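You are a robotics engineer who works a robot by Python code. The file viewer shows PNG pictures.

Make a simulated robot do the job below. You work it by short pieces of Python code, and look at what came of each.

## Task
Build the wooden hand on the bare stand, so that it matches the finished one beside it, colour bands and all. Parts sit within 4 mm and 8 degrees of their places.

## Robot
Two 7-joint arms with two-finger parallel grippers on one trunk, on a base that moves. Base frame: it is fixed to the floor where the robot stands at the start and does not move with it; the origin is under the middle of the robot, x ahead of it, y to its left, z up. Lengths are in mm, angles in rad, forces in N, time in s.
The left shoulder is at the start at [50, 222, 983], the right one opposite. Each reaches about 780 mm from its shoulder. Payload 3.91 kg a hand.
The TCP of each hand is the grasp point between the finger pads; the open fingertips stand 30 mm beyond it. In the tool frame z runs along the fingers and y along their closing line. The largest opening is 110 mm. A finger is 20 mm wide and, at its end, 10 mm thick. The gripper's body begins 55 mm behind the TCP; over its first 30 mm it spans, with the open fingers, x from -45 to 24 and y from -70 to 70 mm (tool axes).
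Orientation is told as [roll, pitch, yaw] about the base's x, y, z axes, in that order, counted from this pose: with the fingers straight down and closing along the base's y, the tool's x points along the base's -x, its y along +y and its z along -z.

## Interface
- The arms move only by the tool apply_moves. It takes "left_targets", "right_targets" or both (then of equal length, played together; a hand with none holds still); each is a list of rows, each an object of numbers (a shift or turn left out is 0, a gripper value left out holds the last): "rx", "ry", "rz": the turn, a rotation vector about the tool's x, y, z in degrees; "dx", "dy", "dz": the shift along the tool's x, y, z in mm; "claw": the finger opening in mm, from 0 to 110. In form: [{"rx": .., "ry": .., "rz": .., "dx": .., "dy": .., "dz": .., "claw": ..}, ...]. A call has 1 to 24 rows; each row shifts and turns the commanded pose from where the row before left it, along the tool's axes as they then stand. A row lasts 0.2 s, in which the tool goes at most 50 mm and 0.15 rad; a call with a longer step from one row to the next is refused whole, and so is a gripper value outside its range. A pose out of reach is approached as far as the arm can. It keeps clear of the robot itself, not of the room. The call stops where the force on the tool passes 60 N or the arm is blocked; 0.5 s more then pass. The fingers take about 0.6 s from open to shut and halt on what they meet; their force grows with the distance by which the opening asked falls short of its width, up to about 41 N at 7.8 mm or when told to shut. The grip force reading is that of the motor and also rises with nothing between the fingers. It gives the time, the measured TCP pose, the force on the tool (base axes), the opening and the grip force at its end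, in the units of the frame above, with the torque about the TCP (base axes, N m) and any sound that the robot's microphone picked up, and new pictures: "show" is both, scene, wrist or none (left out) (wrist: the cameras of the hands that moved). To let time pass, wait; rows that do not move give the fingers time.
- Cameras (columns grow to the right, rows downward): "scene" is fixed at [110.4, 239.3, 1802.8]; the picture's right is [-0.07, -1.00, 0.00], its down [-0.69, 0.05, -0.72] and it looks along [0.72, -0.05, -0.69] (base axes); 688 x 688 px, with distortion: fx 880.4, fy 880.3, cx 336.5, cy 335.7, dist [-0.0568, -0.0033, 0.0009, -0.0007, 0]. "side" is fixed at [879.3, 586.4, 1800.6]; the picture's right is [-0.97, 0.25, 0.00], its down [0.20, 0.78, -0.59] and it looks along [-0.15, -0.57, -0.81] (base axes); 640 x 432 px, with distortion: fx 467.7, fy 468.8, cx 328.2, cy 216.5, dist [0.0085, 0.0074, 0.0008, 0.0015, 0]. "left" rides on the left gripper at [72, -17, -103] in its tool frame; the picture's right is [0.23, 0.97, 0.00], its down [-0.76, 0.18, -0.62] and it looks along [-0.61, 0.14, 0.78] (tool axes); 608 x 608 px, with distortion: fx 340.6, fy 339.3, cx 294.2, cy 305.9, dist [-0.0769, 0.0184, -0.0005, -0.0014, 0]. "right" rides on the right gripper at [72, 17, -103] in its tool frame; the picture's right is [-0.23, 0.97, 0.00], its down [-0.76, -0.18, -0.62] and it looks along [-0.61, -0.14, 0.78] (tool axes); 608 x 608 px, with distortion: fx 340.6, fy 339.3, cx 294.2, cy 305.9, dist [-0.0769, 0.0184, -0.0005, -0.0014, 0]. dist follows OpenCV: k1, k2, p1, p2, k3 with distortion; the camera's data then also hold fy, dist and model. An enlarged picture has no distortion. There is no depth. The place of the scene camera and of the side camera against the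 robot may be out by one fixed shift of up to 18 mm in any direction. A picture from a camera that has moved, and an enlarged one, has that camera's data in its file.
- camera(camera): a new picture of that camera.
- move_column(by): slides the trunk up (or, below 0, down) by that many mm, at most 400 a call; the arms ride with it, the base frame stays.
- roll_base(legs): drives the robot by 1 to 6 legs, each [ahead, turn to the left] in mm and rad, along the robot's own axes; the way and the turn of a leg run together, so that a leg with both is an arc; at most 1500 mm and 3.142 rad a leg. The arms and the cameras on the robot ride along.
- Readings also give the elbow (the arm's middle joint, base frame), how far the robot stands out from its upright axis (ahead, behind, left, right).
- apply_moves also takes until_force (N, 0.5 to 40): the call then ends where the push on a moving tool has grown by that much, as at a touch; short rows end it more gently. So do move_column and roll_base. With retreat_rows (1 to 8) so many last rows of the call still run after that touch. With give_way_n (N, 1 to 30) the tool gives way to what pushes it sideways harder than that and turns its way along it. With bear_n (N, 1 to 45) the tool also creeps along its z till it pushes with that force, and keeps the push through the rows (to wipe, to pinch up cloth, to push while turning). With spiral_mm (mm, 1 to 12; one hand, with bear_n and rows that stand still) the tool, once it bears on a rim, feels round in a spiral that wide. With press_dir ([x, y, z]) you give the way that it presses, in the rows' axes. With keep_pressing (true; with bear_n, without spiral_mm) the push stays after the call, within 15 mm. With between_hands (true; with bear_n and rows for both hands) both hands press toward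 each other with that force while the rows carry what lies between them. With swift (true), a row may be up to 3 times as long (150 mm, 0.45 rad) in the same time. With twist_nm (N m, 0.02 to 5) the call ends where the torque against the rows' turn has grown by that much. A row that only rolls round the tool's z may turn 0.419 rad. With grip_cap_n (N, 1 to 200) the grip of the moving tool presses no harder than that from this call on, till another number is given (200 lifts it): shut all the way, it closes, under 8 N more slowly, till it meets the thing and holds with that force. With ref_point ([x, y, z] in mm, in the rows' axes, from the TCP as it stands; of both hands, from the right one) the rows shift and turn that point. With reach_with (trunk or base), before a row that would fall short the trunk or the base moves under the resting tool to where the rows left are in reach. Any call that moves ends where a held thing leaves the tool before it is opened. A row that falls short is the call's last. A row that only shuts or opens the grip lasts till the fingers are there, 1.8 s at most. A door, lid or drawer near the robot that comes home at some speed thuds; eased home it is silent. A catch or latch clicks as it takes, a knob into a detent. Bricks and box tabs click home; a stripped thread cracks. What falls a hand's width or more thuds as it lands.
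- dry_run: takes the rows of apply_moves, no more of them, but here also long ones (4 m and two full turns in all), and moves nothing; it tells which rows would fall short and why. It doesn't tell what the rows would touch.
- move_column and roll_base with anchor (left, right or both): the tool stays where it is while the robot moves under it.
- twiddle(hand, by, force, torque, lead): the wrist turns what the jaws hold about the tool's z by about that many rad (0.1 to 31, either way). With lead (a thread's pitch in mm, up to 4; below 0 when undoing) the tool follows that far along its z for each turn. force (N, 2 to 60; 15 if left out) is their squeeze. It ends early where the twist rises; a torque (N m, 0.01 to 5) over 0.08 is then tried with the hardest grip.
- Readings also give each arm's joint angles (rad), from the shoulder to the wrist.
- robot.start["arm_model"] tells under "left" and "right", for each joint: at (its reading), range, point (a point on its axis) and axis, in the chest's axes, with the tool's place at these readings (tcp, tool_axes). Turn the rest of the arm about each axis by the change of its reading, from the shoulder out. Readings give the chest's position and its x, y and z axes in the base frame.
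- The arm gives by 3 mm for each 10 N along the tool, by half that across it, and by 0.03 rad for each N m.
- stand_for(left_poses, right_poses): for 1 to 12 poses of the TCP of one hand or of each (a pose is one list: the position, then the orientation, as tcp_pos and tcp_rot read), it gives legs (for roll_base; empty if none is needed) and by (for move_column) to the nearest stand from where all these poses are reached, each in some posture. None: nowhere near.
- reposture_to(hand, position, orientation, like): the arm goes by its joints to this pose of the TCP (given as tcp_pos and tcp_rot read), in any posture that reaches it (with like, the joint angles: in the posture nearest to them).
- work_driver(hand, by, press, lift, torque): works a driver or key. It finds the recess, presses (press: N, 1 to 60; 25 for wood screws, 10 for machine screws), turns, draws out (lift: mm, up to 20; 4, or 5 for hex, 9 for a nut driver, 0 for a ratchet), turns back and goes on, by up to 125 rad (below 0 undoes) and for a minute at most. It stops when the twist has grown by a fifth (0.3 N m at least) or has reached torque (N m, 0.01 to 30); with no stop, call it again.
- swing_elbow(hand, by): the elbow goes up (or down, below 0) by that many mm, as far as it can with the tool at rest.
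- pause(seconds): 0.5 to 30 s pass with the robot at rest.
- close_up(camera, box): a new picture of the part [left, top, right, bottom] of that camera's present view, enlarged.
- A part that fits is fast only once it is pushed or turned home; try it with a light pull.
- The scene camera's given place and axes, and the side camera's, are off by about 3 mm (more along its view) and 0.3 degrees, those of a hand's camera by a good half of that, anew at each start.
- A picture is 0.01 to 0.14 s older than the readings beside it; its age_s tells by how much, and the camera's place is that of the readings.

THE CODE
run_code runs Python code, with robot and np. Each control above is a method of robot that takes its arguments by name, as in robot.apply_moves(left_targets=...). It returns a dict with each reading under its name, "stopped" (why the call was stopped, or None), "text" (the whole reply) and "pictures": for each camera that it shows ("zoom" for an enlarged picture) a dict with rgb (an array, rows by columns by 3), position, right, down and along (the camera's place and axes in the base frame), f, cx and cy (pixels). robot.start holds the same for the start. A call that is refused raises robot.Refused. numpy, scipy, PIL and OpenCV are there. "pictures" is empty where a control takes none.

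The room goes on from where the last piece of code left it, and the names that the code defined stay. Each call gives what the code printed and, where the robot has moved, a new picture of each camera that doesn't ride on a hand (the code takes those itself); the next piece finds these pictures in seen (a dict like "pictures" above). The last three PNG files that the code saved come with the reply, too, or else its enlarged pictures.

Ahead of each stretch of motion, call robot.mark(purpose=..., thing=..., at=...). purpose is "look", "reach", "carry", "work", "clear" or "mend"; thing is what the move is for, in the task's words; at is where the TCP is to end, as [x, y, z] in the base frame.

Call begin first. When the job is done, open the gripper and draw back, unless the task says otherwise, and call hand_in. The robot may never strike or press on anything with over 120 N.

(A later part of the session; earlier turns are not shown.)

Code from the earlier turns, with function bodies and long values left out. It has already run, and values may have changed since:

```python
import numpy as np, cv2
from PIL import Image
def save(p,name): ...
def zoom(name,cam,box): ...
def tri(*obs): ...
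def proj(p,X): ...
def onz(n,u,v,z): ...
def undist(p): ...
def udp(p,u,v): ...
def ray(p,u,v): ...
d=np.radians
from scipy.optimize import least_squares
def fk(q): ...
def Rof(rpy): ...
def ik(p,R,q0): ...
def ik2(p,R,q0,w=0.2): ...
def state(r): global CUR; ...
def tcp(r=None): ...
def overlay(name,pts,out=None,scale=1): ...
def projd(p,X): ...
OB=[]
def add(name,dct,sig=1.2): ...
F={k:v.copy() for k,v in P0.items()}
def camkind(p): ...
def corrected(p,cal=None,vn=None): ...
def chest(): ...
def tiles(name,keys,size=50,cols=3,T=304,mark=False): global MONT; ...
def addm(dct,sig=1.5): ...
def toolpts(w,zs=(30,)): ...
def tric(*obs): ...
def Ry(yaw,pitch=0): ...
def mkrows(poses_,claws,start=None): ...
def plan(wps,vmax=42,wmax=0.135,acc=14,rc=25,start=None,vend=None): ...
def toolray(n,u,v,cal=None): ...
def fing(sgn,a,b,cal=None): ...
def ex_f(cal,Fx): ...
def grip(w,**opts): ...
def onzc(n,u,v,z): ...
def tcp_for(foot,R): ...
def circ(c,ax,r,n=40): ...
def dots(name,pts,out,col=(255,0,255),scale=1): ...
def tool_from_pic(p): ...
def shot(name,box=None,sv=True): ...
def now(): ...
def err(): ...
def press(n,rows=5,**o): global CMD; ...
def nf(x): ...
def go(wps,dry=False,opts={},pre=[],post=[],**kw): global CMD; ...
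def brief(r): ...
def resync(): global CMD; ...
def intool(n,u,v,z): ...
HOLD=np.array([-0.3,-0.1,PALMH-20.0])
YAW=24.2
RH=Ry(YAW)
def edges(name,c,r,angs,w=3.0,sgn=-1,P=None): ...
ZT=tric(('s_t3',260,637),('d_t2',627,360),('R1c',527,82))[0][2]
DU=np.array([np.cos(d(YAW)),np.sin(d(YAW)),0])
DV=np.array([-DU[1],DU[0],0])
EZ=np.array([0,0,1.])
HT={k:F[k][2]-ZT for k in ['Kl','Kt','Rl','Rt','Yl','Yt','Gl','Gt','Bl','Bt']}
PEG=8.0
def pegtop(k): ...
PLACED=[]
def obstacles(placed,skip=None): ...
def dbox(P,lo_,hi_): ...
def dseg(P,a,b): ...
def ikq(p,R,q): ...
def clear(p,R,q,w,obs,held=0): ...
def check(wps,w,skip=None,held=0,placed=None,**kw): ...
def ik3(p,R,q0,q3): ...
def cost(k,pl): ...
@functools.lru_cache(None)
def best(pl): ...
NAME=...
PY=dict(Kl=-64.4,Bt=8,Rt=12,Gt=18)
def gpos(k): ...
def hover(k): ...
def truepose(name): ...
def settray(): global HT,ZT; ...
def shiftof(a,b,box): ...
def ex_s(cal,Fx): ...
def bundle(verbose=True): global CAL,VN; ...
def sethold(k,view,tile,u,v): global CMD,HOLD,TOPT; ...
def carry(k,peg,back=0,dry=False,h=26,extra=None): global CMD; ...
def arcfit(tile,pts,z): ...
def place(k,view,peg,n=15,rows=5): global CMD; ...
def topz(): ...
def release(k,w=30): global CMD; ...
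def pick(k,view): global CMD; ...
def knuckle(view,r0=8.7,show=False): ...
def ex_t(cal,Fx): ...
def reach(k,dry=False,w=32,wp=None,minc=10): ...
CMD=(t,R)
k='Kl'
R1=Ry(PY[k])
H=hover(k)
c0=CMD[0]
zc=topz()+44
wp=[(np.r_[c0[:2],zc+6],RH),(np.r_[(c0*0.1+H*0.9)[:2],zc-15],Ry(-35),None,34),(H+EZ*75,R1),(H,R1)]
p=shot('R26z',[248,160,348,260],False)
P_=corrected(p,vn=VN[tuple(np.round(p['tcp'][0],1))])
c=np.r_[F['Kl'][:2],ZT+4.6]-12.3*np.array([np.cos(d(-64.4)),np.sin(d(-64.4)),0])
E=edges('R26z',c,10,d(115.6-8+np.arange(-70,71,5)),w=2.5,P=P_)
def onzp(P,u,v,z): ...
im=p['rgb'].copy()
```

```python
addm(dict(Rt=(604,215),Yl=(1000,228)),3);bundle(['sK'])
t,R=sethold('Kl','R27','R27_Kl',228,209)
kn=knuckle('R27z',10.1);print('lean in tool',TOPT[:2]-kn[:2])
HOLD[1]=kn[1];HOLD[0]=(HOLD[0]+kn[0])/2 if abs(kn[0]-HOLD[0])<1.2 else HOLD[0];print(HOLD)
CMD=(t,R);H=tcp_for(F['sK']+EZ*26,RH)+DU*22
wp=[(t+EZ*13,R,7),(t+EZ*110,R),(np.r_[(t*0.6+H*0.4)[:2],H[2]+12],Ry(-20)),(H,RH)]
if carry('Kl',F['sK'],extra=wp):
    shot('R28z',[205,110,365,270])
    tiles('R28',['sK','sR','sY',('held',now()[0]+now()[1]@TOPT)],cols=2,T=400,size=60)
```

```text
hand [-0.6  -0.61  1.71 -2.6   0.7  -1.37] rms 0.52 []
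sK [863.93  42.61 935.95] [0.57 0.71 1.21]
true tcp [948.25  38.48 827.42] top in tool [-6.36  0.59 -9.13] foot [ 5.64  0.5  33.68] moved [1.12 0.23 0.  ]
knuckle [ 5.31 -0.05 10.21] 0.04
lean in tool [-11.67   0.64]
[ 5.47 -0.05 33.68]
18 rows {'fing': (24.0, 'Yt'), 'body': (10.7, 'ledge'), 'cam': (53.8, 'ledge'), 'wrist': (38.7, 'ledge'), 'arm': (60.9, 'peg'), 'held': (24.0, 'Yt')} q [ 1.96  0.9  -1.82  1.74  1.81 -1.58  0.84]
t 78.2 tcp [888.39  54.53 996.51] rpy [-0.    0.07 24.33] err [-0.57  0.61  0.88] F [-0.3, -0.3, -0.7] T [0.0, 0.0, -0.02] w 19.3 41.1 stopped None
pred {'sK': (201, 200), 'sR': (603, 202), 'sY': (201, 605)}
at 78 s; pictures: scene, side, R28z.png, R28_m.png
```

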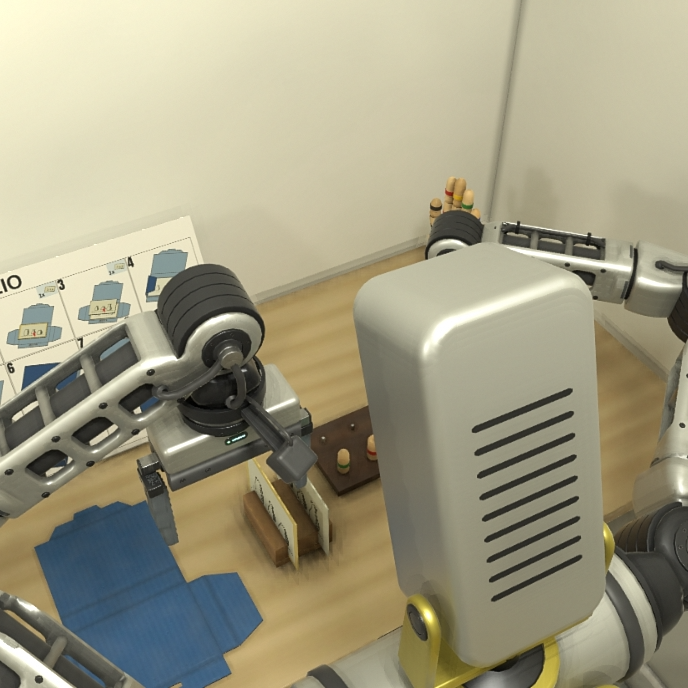

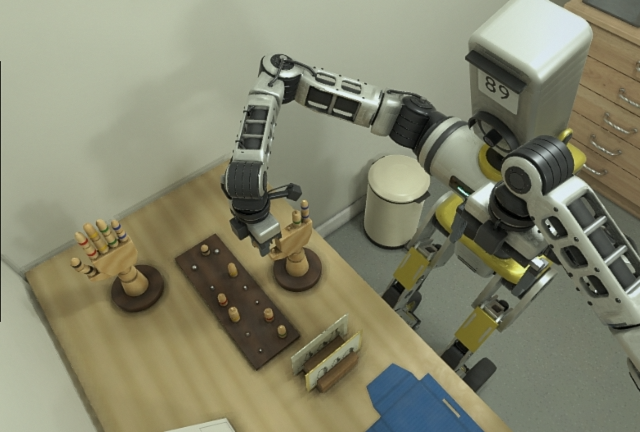

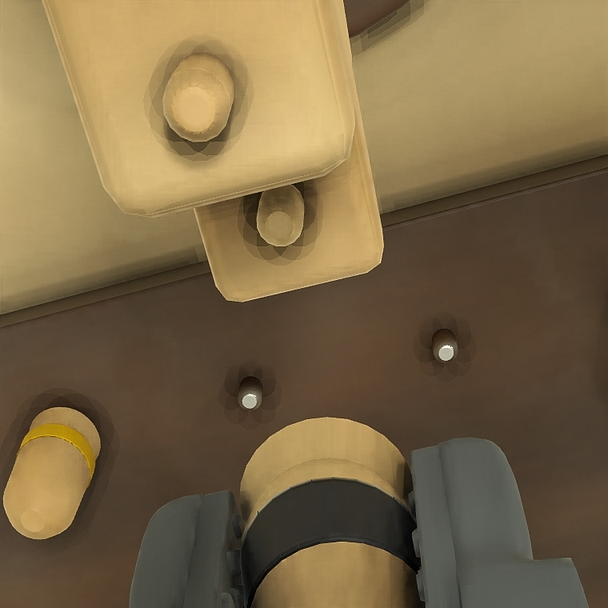

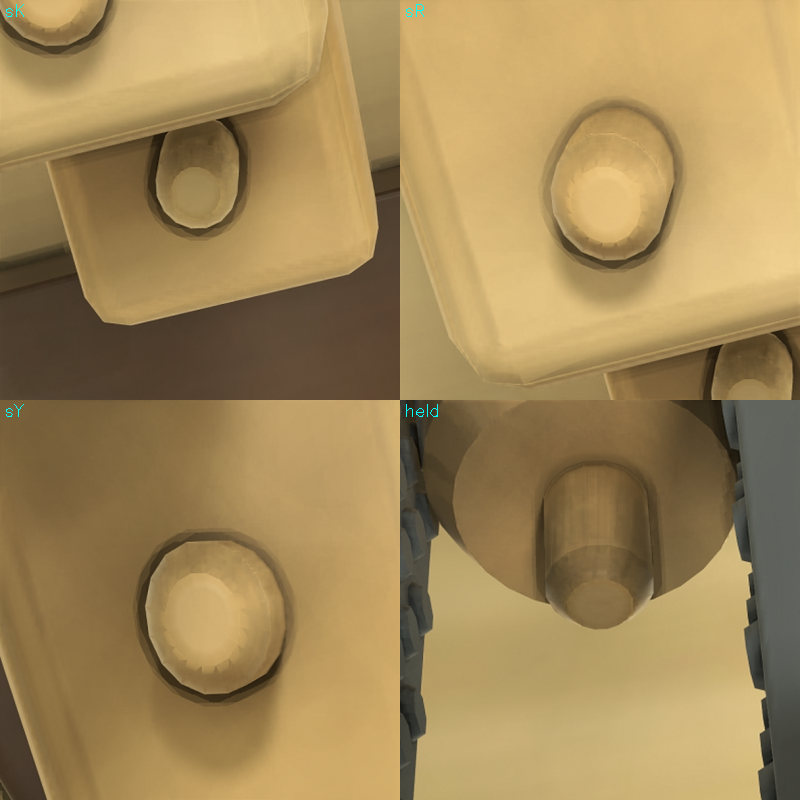

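```python
addm(dict(sK=(195,190),sR=(605,203),sY=(204,612)),2);bundle(['sK','sR','sY'])
print((F['sK']-F['sR'])@DU,(F['sK']-F['sR'])@DV,(F['sK']-F['sR'])[2])
t,R=truepose('R28');CMD=(t,R);peg=F['sK'];RK=Ry(23.6);print('foot-peg',t+R@HOLD-peg)
go([(tcp_for(peg+EZ*9+DU*1.5,RK),RK,12),(tcp_for(peg+EZ*1.5,RK),RK,5)],vend=3,rc=6)
robot.mark(purpose='work',thing=NAME['Kl'],at=list(tcp_for(peg-EZ*PEG,RK)))
press(12,rows=5);t,R=now();print('foot-peg',t+R@HOLD-peg)
zoom('d_29','side',[252,205,332,285])
```

```text
hand [-0.58 -0.61  1.72 -2.58  0.57 -1.45] rms 0.52 []
sK [863.55  42.1  935.28] [0.41 0.41 1.09]
sR [842.91  32.67 978.31] [0.37 0.37 0.94]
sY [822.65  23.73 978.06] [0.35 0.38 1.  ]
22.6890385347805 0.13858575603893675 -43.0289168880704
foot-peg [19.8  10.08 27.79]
t 79.7 tcp [868.7  44.3 969.2] rpy [ 0.01 -0.08 23.67] err [ 0.15 -0.04 -1.26] F [0.1, 0.0, -1.3] T [0.02, 0.0, -0.03] w 19.3 41.2 stopped None
t 80.8 tcp [869.44  45.47 959.73] rpy [ 0.12 -0.21 23.66] err [0. 0. 0.] F [-0.8, -2.4, 12.0] T [-0.01, 0.13, 0.03] w 19.3 41.3 stopped None
   > right_mean force: [0.13, -0.78, 5.72]
   > heard: snap
foot-peg [ 0.98  1.24 -9.25]
at 81 s; pictures: scene, side, d_29.png
```

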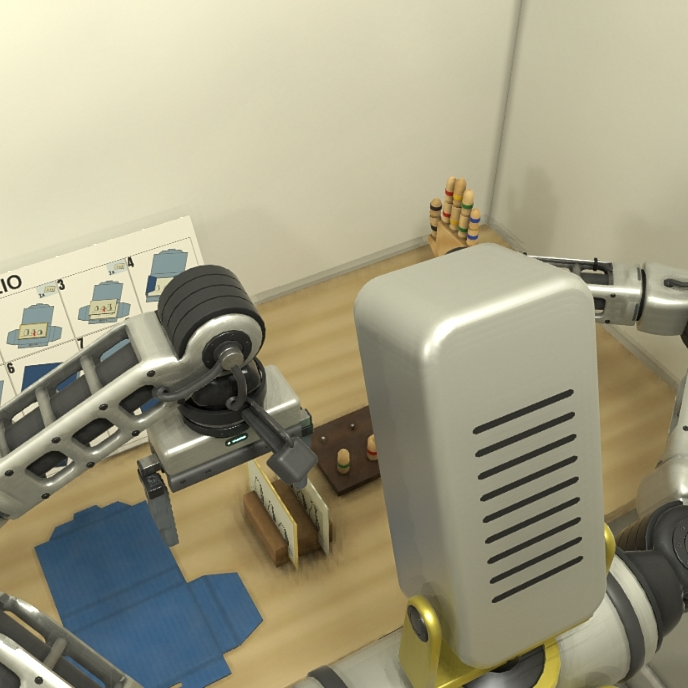

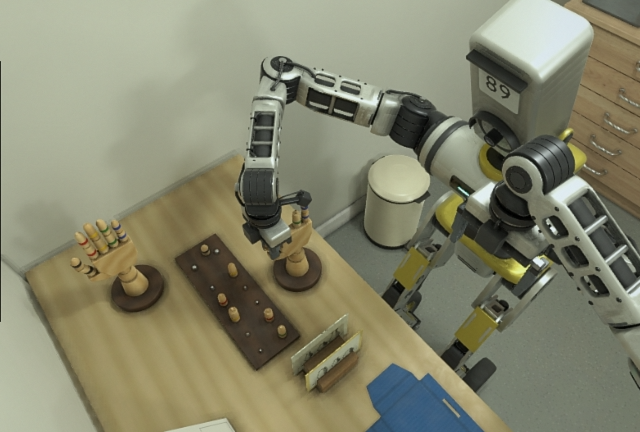

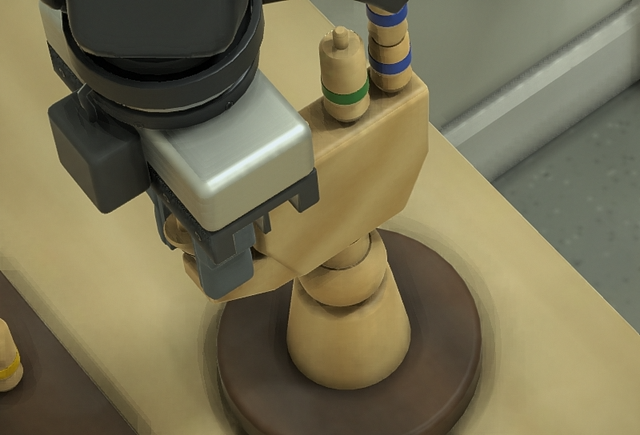

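```python
PLACED.append('Kl');print(CUR['right_joint angles'],CUR['right_elbow'])
release('Kl',32)
F['tK']=F['sK']+EZ*(HT['Kl']-PEG)+DU*12
tiles('R29',['tK','sR'],T=400,size=60)
k='Rl';H=hover(k);c0=CMD[0];R1=RH
wpR=[(c0+EZ*72,RH),(np.r_[(c0*0.15+H*0.85)[:2],c0[2]+62],R1,None,32),(H+EZ*40,R1),(H,R1)]
reach('Rl',wp=wpR,dry=True)
qc=np.array(CUR['right_joint angles']);c,Rc=chest()
for dq in (0,-0.15,-0.3):
    q0=ik3(*now(),qc,qc[2]+dq);print('elbow z',(Rc@fk(q0)[2][3]+c)[2])
    for k,pl in [('Rl',PLACED),('Yl',PLACED+['Rl']),('Gt',PLACED+['Rl','Yl'])]:
        R1=Ry(PY.get(k,YAW));q=q0
        for s_ in np.linspace(0.1,1,6): q=ikq(now()[0]*(1-s_)+gpos(k)*s_,R1,q)
        print('  ',k,q[2].round(2),clear(gpos(k),R1,q,32,obstacles(pl,k))['arm'])
```

```text
[1.92, 0.962, -1.859, 1.871, 1.761, -1.513, 0.906] [779.8, -229.8, 1161.3]
t 82.2 tcp [869.32  45.14 959.95] rpy [ 0.2  -0.16 23.56] err [-0.12 -0.32  0.21] F [0.1, 0.4, 0.8] T [0.0, -0.03, 0.0] w 32.1 0.1 stopped None
   > right_mean force: [-0.04, -0.14, 0.25]
pred {'tK': (201, 199), 'sR': (597, 201)}
11 rows {'fing': (5.3, 'Kl'), 'body': (29.1, 'Kl'), 'cam': (18.4, 'Bt'), 'wrist': (39.2, 'Kl'), 'arm': (22.2, 'Gl')} q [ 1.63  0.61 -1.94  1.51  1.64 -1.24  0.9 ]
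not moved
elbow z 1161.0383398129484
   Rl -1.93 (22.0, 'Gl')
   Yl -1.9 (25.2, 'Rl')
   Gt -1.92 (-0.1, 'Rl')
elbow z 1180.9476539760262
   Rl -2.05 (27.5, 'Gl')
   Yl -2.02 (28.5, 'Rl')
   Gt -2.04 (9.6, 'Rl')
elbow z 1202.0772377812536
   Rl -2.17 (33.0, 'Gl')
   Yl -2.14 (31.6, 'Rl')
   Gt -2.16 (19.1, 'Rl')
at 82 s; pictures: scene, side, R29_m.png
```

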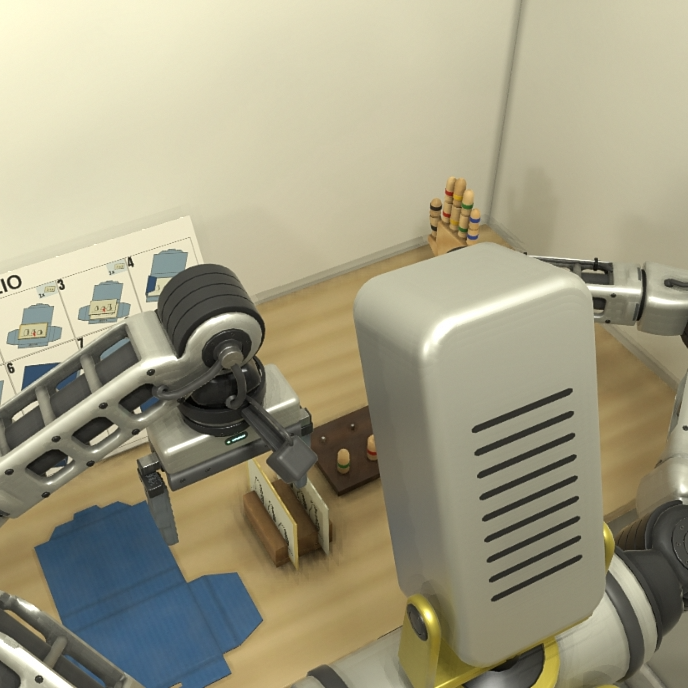

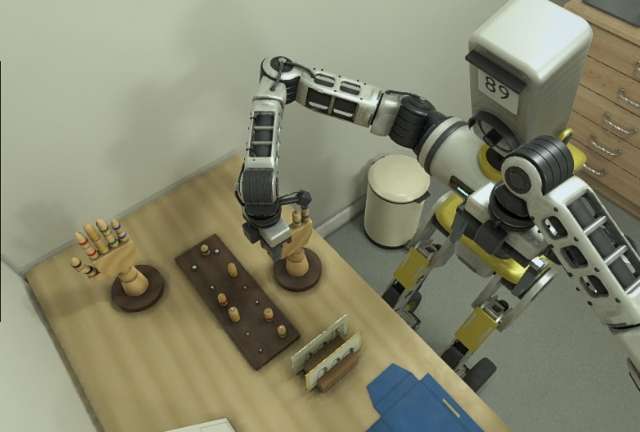

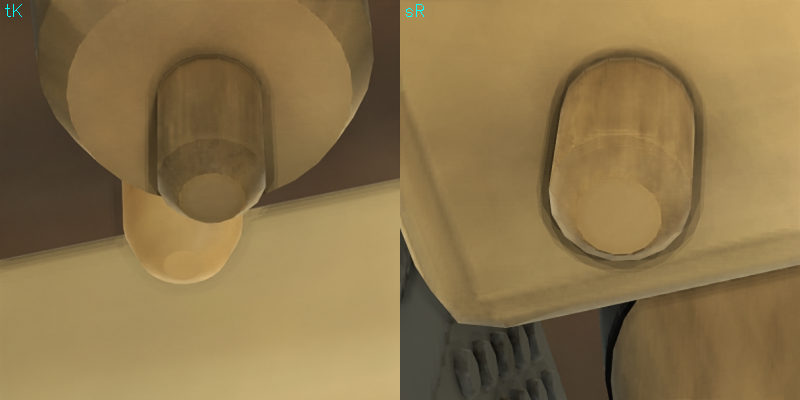

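```python
addm(dict(tK=(212,198),sR=(620,216)),3)
if reach('Rl',wp=wpR):
    print(CUR['right_joint angles'],clear(gpos('Rl'),RH,ikq(gpos('Rl'),RH,np.array(CUR['right_joint angles'])),32,obstacles(PLACED,'Rl')))
    tiles('R30',['Rl','Gt','Yl','Yt'],cols=2,T=304,size=50)
```

```text
11 rows {'fing': (5.3, 'Kl'), 'body': (29.1, 'Kl'), 'cam': (18.4, 'Bt'), 'wrist': (39.2, 'Kl'), 'arm': (22.2, 'Gl')} q [ 1.63  0.61 -1.94  1.51  1.64 -1.24  0.9 ]
t 84.6 tcp [903.65 130.52 889.3 ] rpy [ 0.13 -0.03 23.56] err [ 1.31 -3.29  0.55] F [0.1, 0.3, -0.2] T [-0.02, 0.03, 0.03] w 32.1 0.1 stopped None
[1.723, 0.646, -1.874, 1.548, 1.7, -1.361, 0.904] {'fing': (7.9, 'Gt'), 'body': (35.0, 'Kl'), 'cam': (50.2, 'Kl'), 'wrist': (39.2, 'Kl'), 'arm': (21.6, 'Gl')}
pred {'Rl': (153, 154), 'Gt': (452, 155), 'Yl': (153, 453), 'Yt': (458, 457)}
at 85 s; pictures: scene, side, R30_m.png
```

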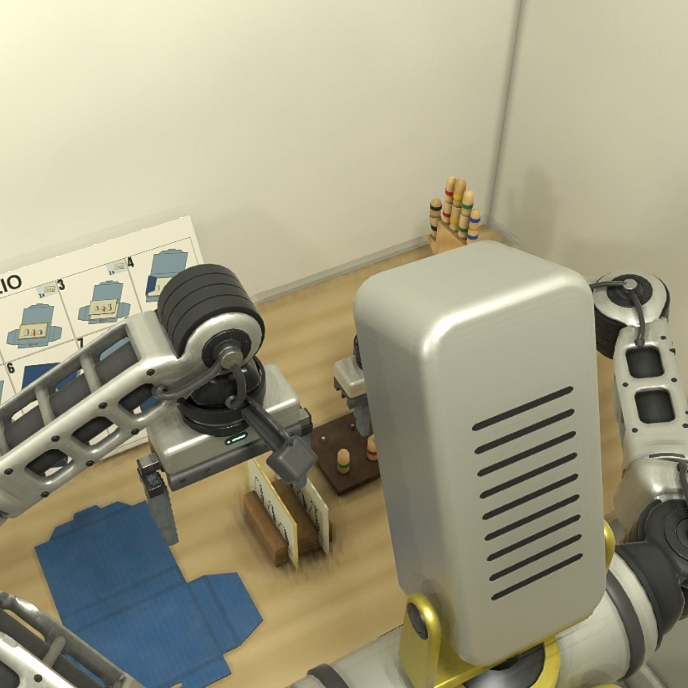

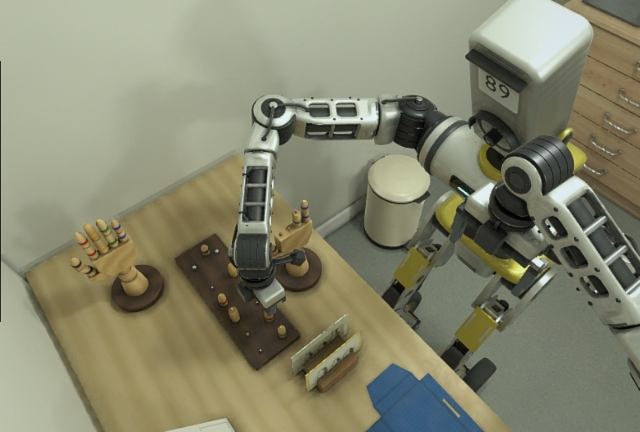

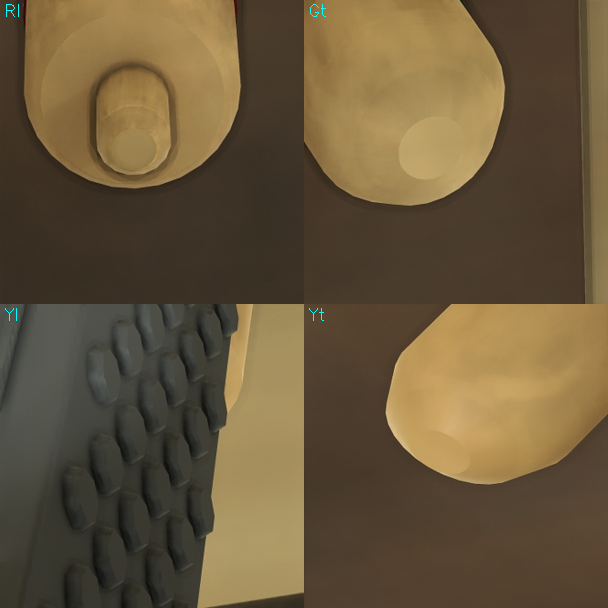

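```python
addm(dict(Rl=(134,150),Gt=(431,148),Yt=(440,452)),2);bundle(['Rl','tK'])
pick('Rl','R30')
shot('R31z',[235,215,355,335])
tiles('R31',['Rl','Gt'],cols=2,T=400,size=60)
```

```text
hand [-0.59 -0.61  1.72 -2.55  0.48 -1.56] rms 0.52 []
Rl [902.38 133.75 842.78] [0.32 0.34 0.89]
tK [874.71  46.87 969.25] [0.54 0.41 1.03]
true-cmd [ 1.39 -1.85  0.79]
t 86.5 tcp [902.51 133.3  826.26] rpy [ 0.02 -0.05 24.22] err [ 0.21 -0.63 -1.57] F [0.0, 0.2, 0.9] T [0.02, -0.01, 0.01] w 18.2 41.3 stopped None
   > right_mean force: [-0.07, -0.05, -0.01]
pred {'Rl': (200, 200), 'Gt': (597, 203)}
at 87 s; pictures: scene, side, R31z.png, R31_m.png
```

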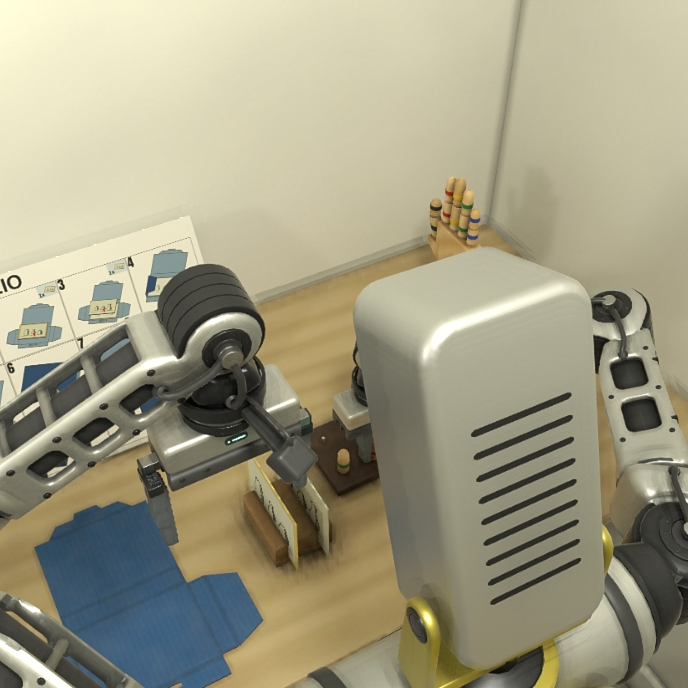

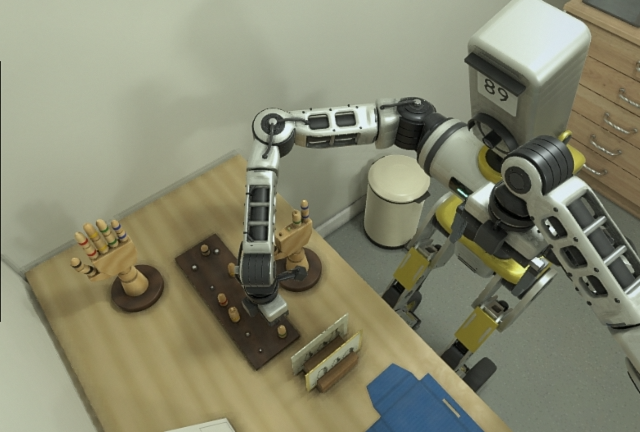

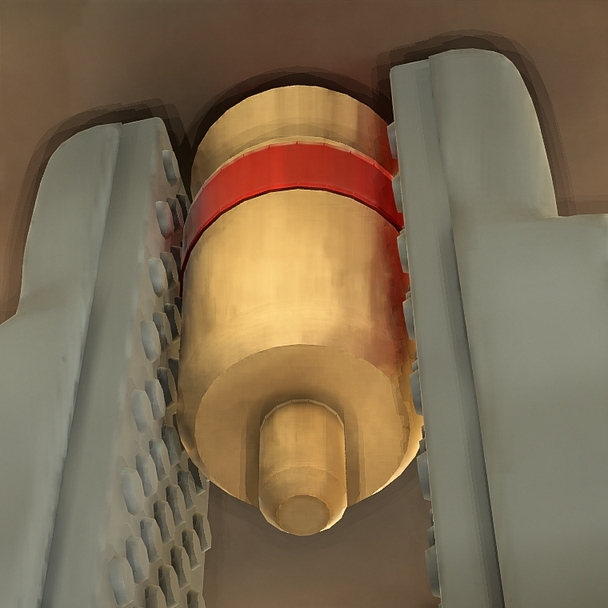

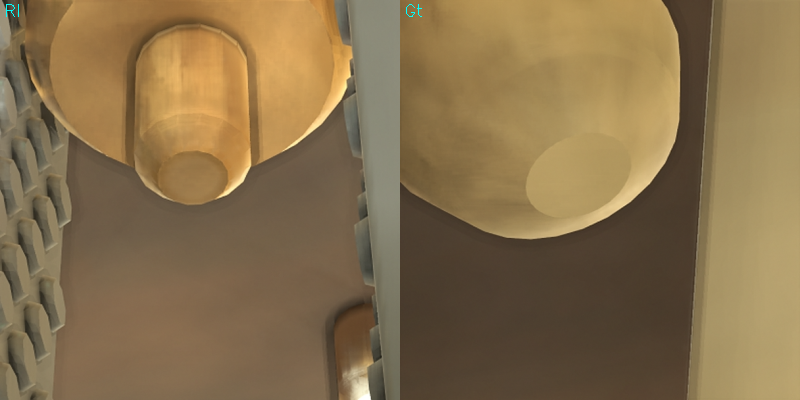

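```python
addm(dict(Gt=(579,176)),3);addm(dict(Rl=(192,177)),8);bundle(['sR'])
t,R=sethold('Rl','R31','R31_Rl',192,177)
def fixhold(view,r0):
    kn=knuckle(view,r0);HOLD[1]=kn[1] if abs(kn[1]-HOLD[1])<1.2 else -0.1;HOLD[0]=(HOLD[0]+kn[0])/2 if abs(kn[0]-HOLD[0])<1.2 else HOLD[0];print(HOLD)
fixhold('R31z',9.5)
CMD=(t,R)
if carry('Rl',F['sR']):
    shot('R32z',[205,130,365,290])
    tiles('R32',['sR','sY','tG',('held',now()[0]+now()[1]@TOPT)],cols=2,T=400,size=60)
```

```text
hand [-0.61 -0.6   1.72 -2.27  0.51 -1.71] rms 0.52 []
sR [842.99  32.72 978.33] [0.36 0.35 0.94]
true tcp [903.04 133.99 827.28] top in tool [  0.49   0.2  -15.38] foot [ 0.56  0.16 33.62] moved [0.13 0.25 0.  ]
knuckle [0.17 0.03 9.37] 0.05
[ 0.36  0.03 33.62]
14 rows {'fing': (14.9, 'Gt'), 'body': (26.8, 'Kl'), 'cam': (48.8, 'Kl'), 'wrist': (39.4, 'Kl'), 'arm': (24.5, 'Gl'), 'held': (23.8, 'peg')} q [ 2.1   0.99 -1.79  1.91  1.92 -1.7   0.93]
t 89.7 tcp [ 841.5    34.8  1038.32] rpy [-0.3   0.06 24.07] err [-1.83  1.96  0.37] F [-0.2, 0.5, -0.6] T [-0.02, -0.02, -0.02] w 18.2 40.9 stopped None
pred {'sR': (201, 204), 'sY': (602, 202), 'tG': (204, 604)}
at 90 s; pictures: scene, side, R32z.png, R32_m.png
```

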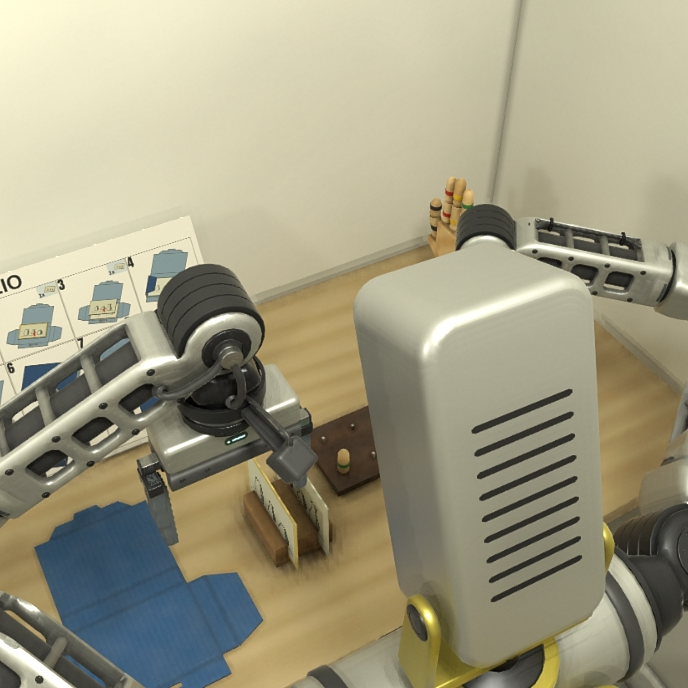

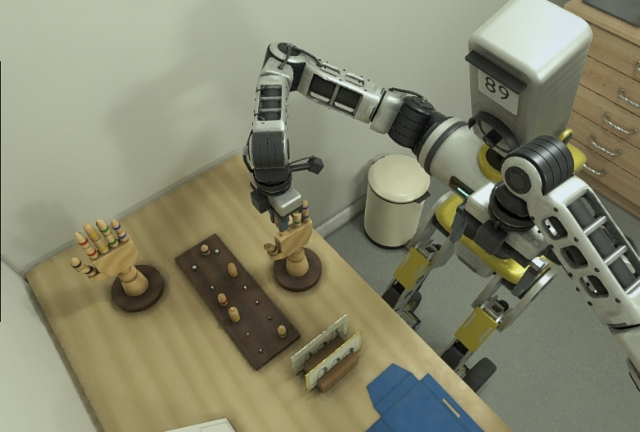

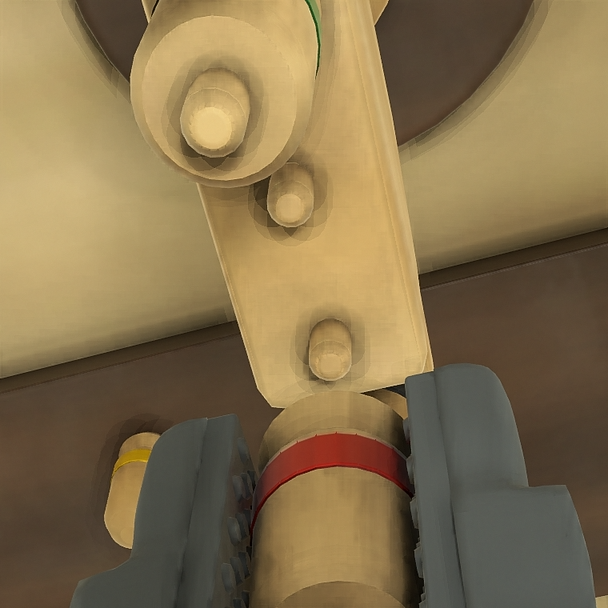

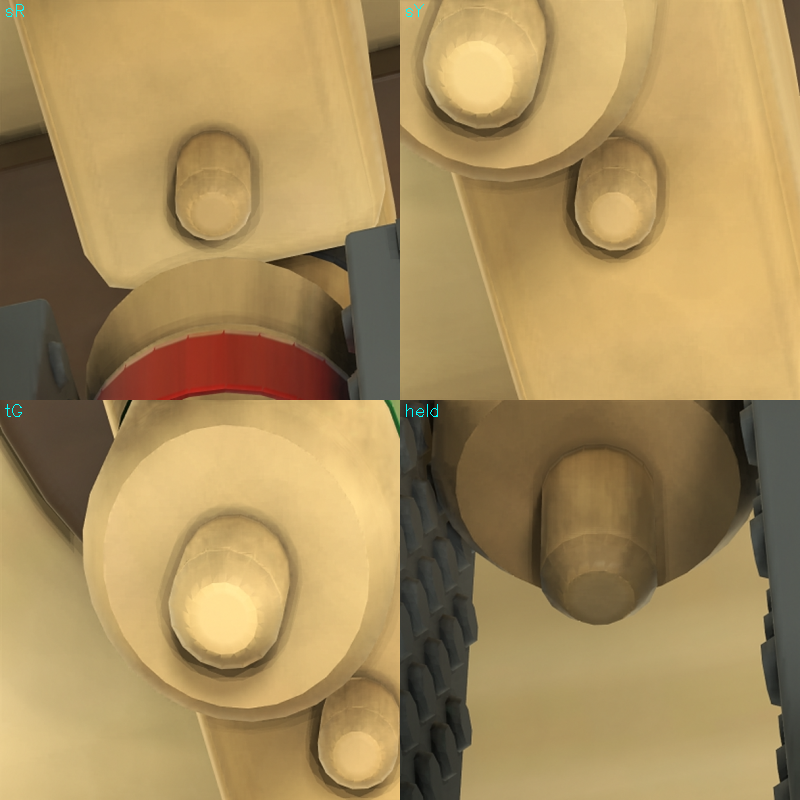

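```python
addm(dict(sR=(212,212),sY=(613,216),tG=(223,618)),2);bundle(['sR'])
place('Rl','R32',F['sR'],n=13)
zoom('d_33','side',[252,190,332,270])
```

```text
hand [-0.6  -0.59  1.74 -2.28  0.55 -1.72] rms 0.52 []
sR [843.03  32.78 978.27] [0.35 0.34 0.94]
foot-peg [-2.36  0.84 26.46]
t 90.7 tcp [ 845.36   32.62 1013.08] rpy [ 0.18 -0.27 24.53] err [ 1.99 -0.28 -0.31] F [-0.7, -0.3, 1.0] T [0.01, 0.0, 0.02] w 18.2 40.7 stopped None
t 91.9 tcp [ 843.33   33.93 1003.38] rpy [ 0.05 -0.08 24.58] err [0. 0. 0.] F [-2.6, -3.3, 12.0] T [-0.22, 0.16, 0.0] w 18.2 41.0 stopped None
   > right_mean force: [-1.81, -1.33, 3.75]
   > heard: snap
foot-peg [-0.01  1.07 -8.51]
at 92 s; pictures: scene, side, d_33.png
```

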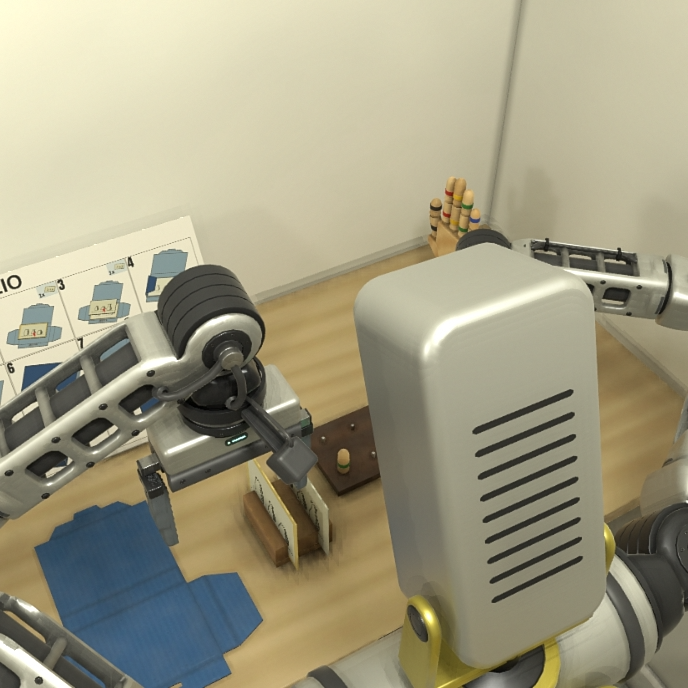

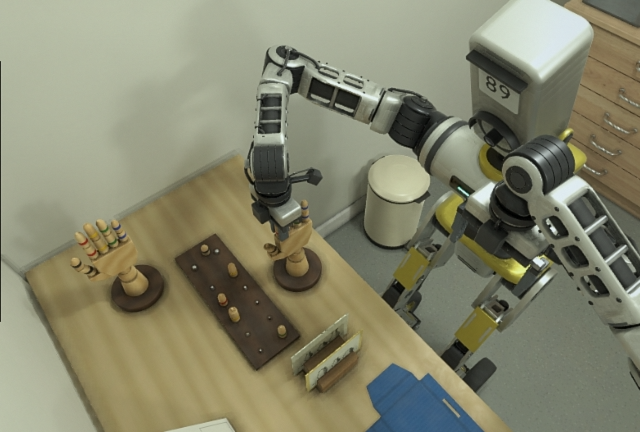

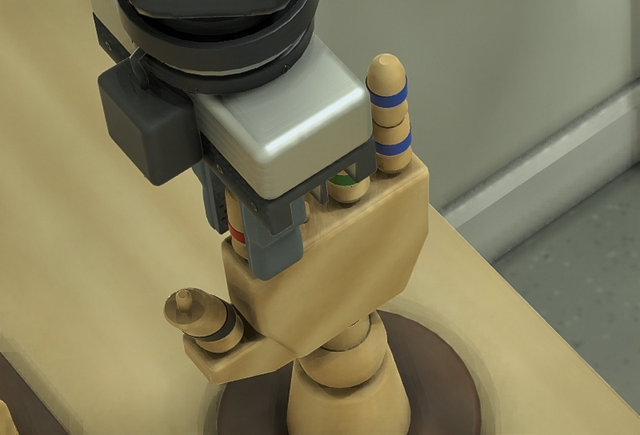

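```python
PLACED.append('Rl');OB.append(('tK','d_33',183,294,2))
release('Rl',30)
F['tR']=F['sR']+EZ*(HT['Rl']-PEG)
tiles('R33',['tR','sY'],T=400,size=60)
k='Yl';H=hover(k);c0=CMD[0];R1=RH
wp=[(c0+EZ*74,RH),(np.r_[(c0*0.2+H*0.8)[:2],c0[2]+56],R1,None,32),(H+EZ*40,R1),(H,R1)]
if reach(k,wp=wp):
    print(CUR['right_joint angles'],clear(gpos(k),R1,ikq(gpos(k),R1,np.array(CUR['right_joint angles'])),32,obstacles(PLACED,k)))
    tiles('R34',['Yl','Rt','pin','Gt','Yt'],cols=3,T=304,size=50)
```

```text
t 93.5 tcp [ 843.15   33.68 1003.49] rpy [ 0.04 -0.08 24.56] err [-0.18 -0.24  0.1 ] F [0.2, 0.2, 0.0] T [0.03, 0.04, 0.0] w 30.1 0.1 stopped None
   > right_mean force: [0.19, -0.03, 0.06]
pred {'tR': (200, 200), 'sY': (597, 202)}
13 rows {'fing': (5.2, 'Rl'), 'body': (32.7, 'Yl'), 'cam': (25.6, 'Kl'), 'wrist': (65.7, 'Yl'), 'arm': (24.1, 'Rl')} q [ 1.57  0.56 -1.89  1.16  1.7  -1.28  0.6 ]
t 96.3 tcp [979.25 113.51 896.09] rpy [ 0.15 -0.19 24.53] err [ 0.89 -0.59  2.15] F [0.2, -0.7, 0.4] T [0.02, 0.01, -0.02] w 32.0 0.0 stopped None
[1.682, 0.595, -1.838, 1.206, 1.733, -1.41, 0.6] {'fing': (7.5, 'Rt'), 'body': (44.0, 'Rt'), 'cam': (29.7, 'Kl'), 'wrist': (71.6, 'Kl'), 'arm': (24.0, 'Rl')}
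pred {'Yl': (154, 155), 'Rt': (455, 151), 'pin': (759, 156), 'Gt': (151, 425), 'Yt': (456, 454)}
at 96 s; pictures: scene, side, R33_m.png, R34_m.png
```

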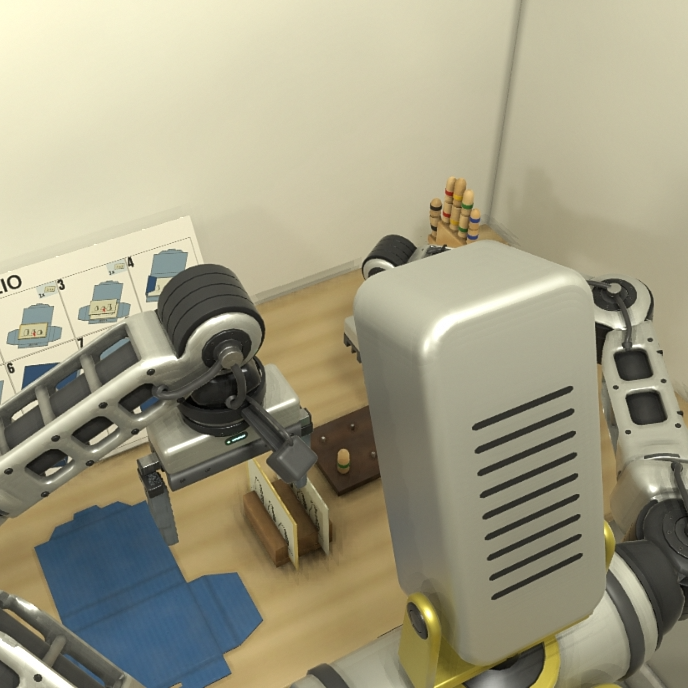

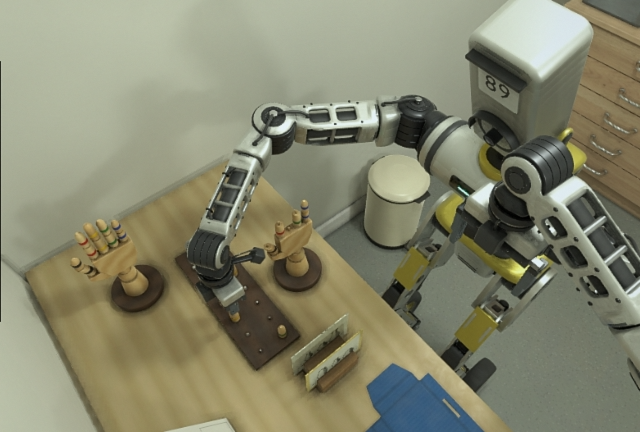

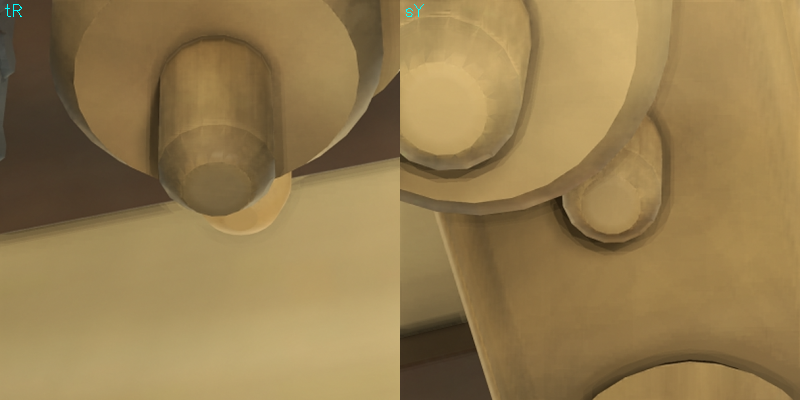

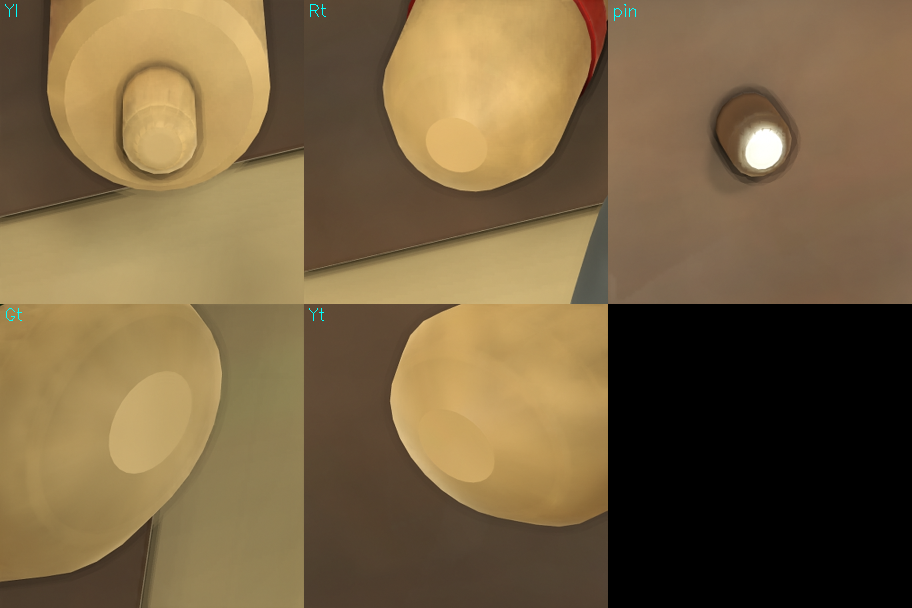

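```python
OB.extend([('tR','R33_tR',218,187,3),('sY','R33_sY',210,207,3),('tG','R33_sY',37,108,4)])
addm(dict(Yl=(159,149),Rt=(456,145),pin=(764,149),Gt=(150,422),Yt=(456,446)),2);bundle(['Yl','tR','tK'])
pick('Yl','R34')
shot('R35z',[235,215,360,340])
tiles('R35',['Yl','Rt','pin'],cols=3,T=400,size=60)
```

```text
hand [-0.58 -0.67  1.72 -2.39  0.65 -1.82] rms 0.51 []
Yl [978.17 114.25 848.18] [0.38 0.33 0.92]
tK [874.84  46.93 969.04] [0.47 0.39 0.98]
tR [ 842.73   32.92 1018.66] [0.48 0.38 0.98]
true-cmd [ 1.24 -0.58  2.47]
t 98.5 tcp [976.55 114.11 827.84] rpy [-0.01  0.21 24.01] err [-1.53 -0.33  0.18] F [0.0, -0.5, -0.7] T [-0.01, -0.02, 0.02] w 18.7 41.0 stopped None
   > right_mean force: [0.08, 0.14, 0.02]
pred {'Yl': (201, 202), 'Rt': (599, 196), 'pin': (998, 201)}
at 99 s; pictures: scene, side, R35z.png, R35_m.png
```

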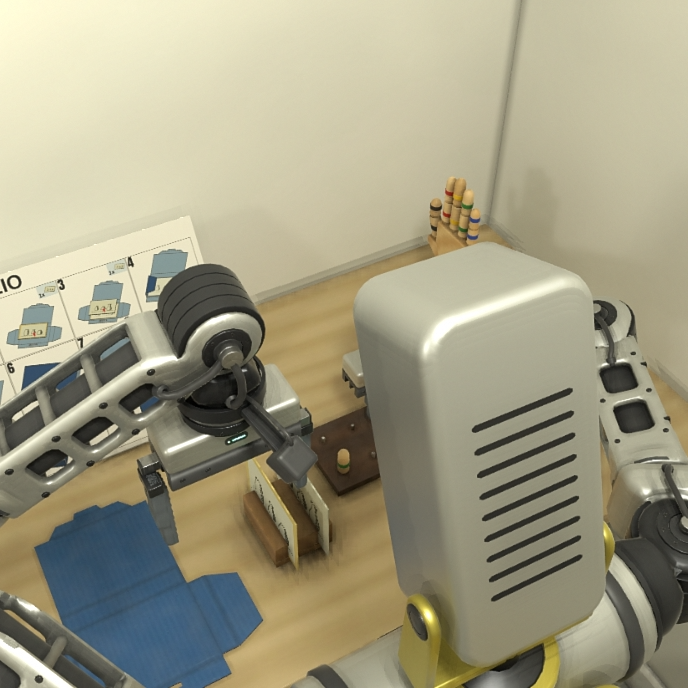

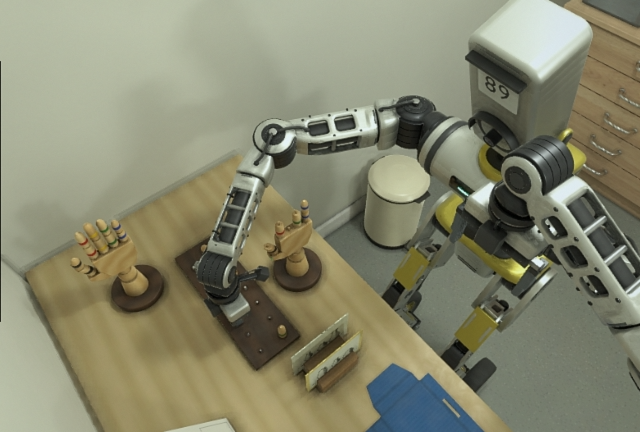

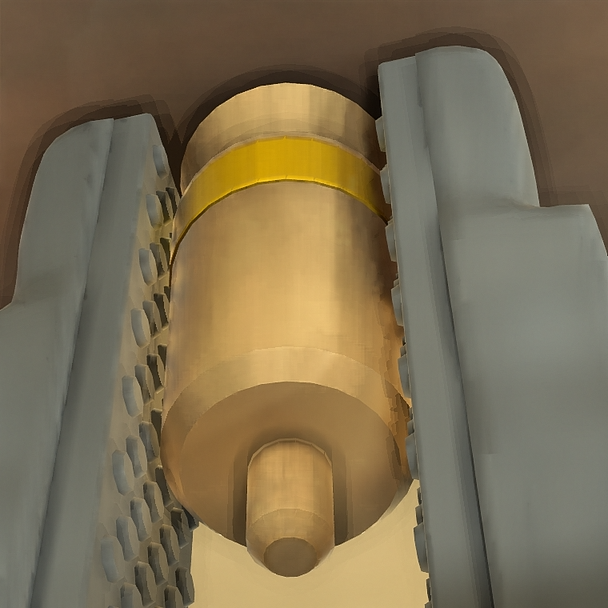

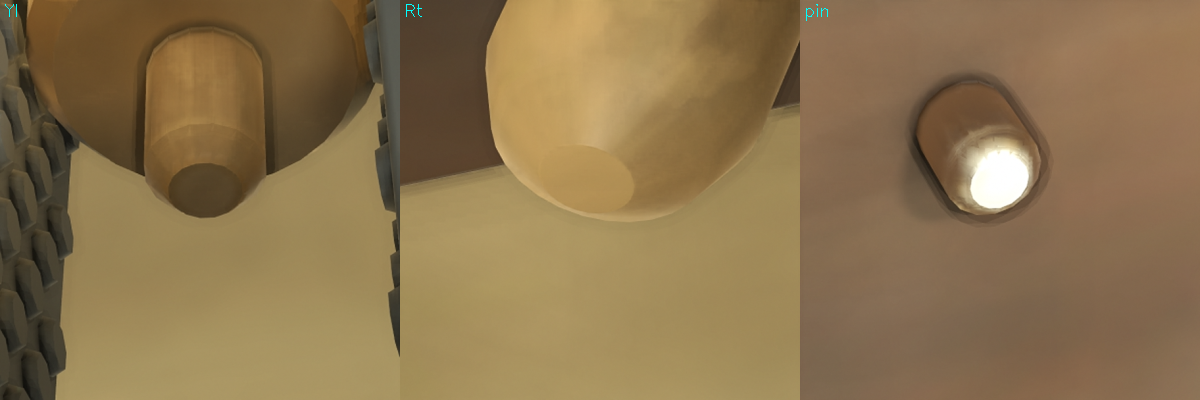

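```python
addm(dict(Rt=(586,179),pin=(999,182)),3);bundle(['sY'])
t,R=sethold('Yl','R35','R35_Yl',205,190)
fixhold('R35z',9.8)
CMD=(t,R)
if carry('Yl',F['sY'],h=52):
    shot('R36z',[205,130,365,290])
    tiles('R36',['sY','tG','tK',('held',now()[0]+now()[1]@TOPT)],cols=2,T=400,size=60)
```

```text
hand [-0.63 -0.73  1.68 -2.35  0.82 -1.86] rms 0.51 []
sY [822.9   23.78 978.27] [0.32 0.33 0.94]
true tcp [977.64 114.67 827.87] top in tool [ -0.72  -0.24 -20.39] foot [-0.89 -0.22 34.13] moved [ 0.36  0.62 -0.  ]
knuckle [-0.6  -0.21  9.8 ] 0.04
[-0.74 -0.21 34.13]
15 rows {'fing': (15.5, 'Rt'), 'body': (47.3, 'Rt'), 'cam': (25.7, 'Kl'), 'wrist': (71.7, 'Kl'), 'arm': (26.3, 'Rl'), 'held': (13.2, 'Gl')} q [ 2.11  1.02 -1.7   1.96  1.96 -1.77  0.98]
t 101.9 tcp [ 821.24   24.02 1063.42] rpy [-0.07 -0.08 24.1 ] err [-0.89  0.35 -0.98] F [0.8, 0.3, -0.6] T [-0.03, 0.02, 0.01] w 18.7 40.8 stopped None
pred {'sY': (202, 203), 'tG': (597, 204), 'tK': (200, 602)}
at 102 s; pictures: scene, side, R36z.png, R36_m.png
```

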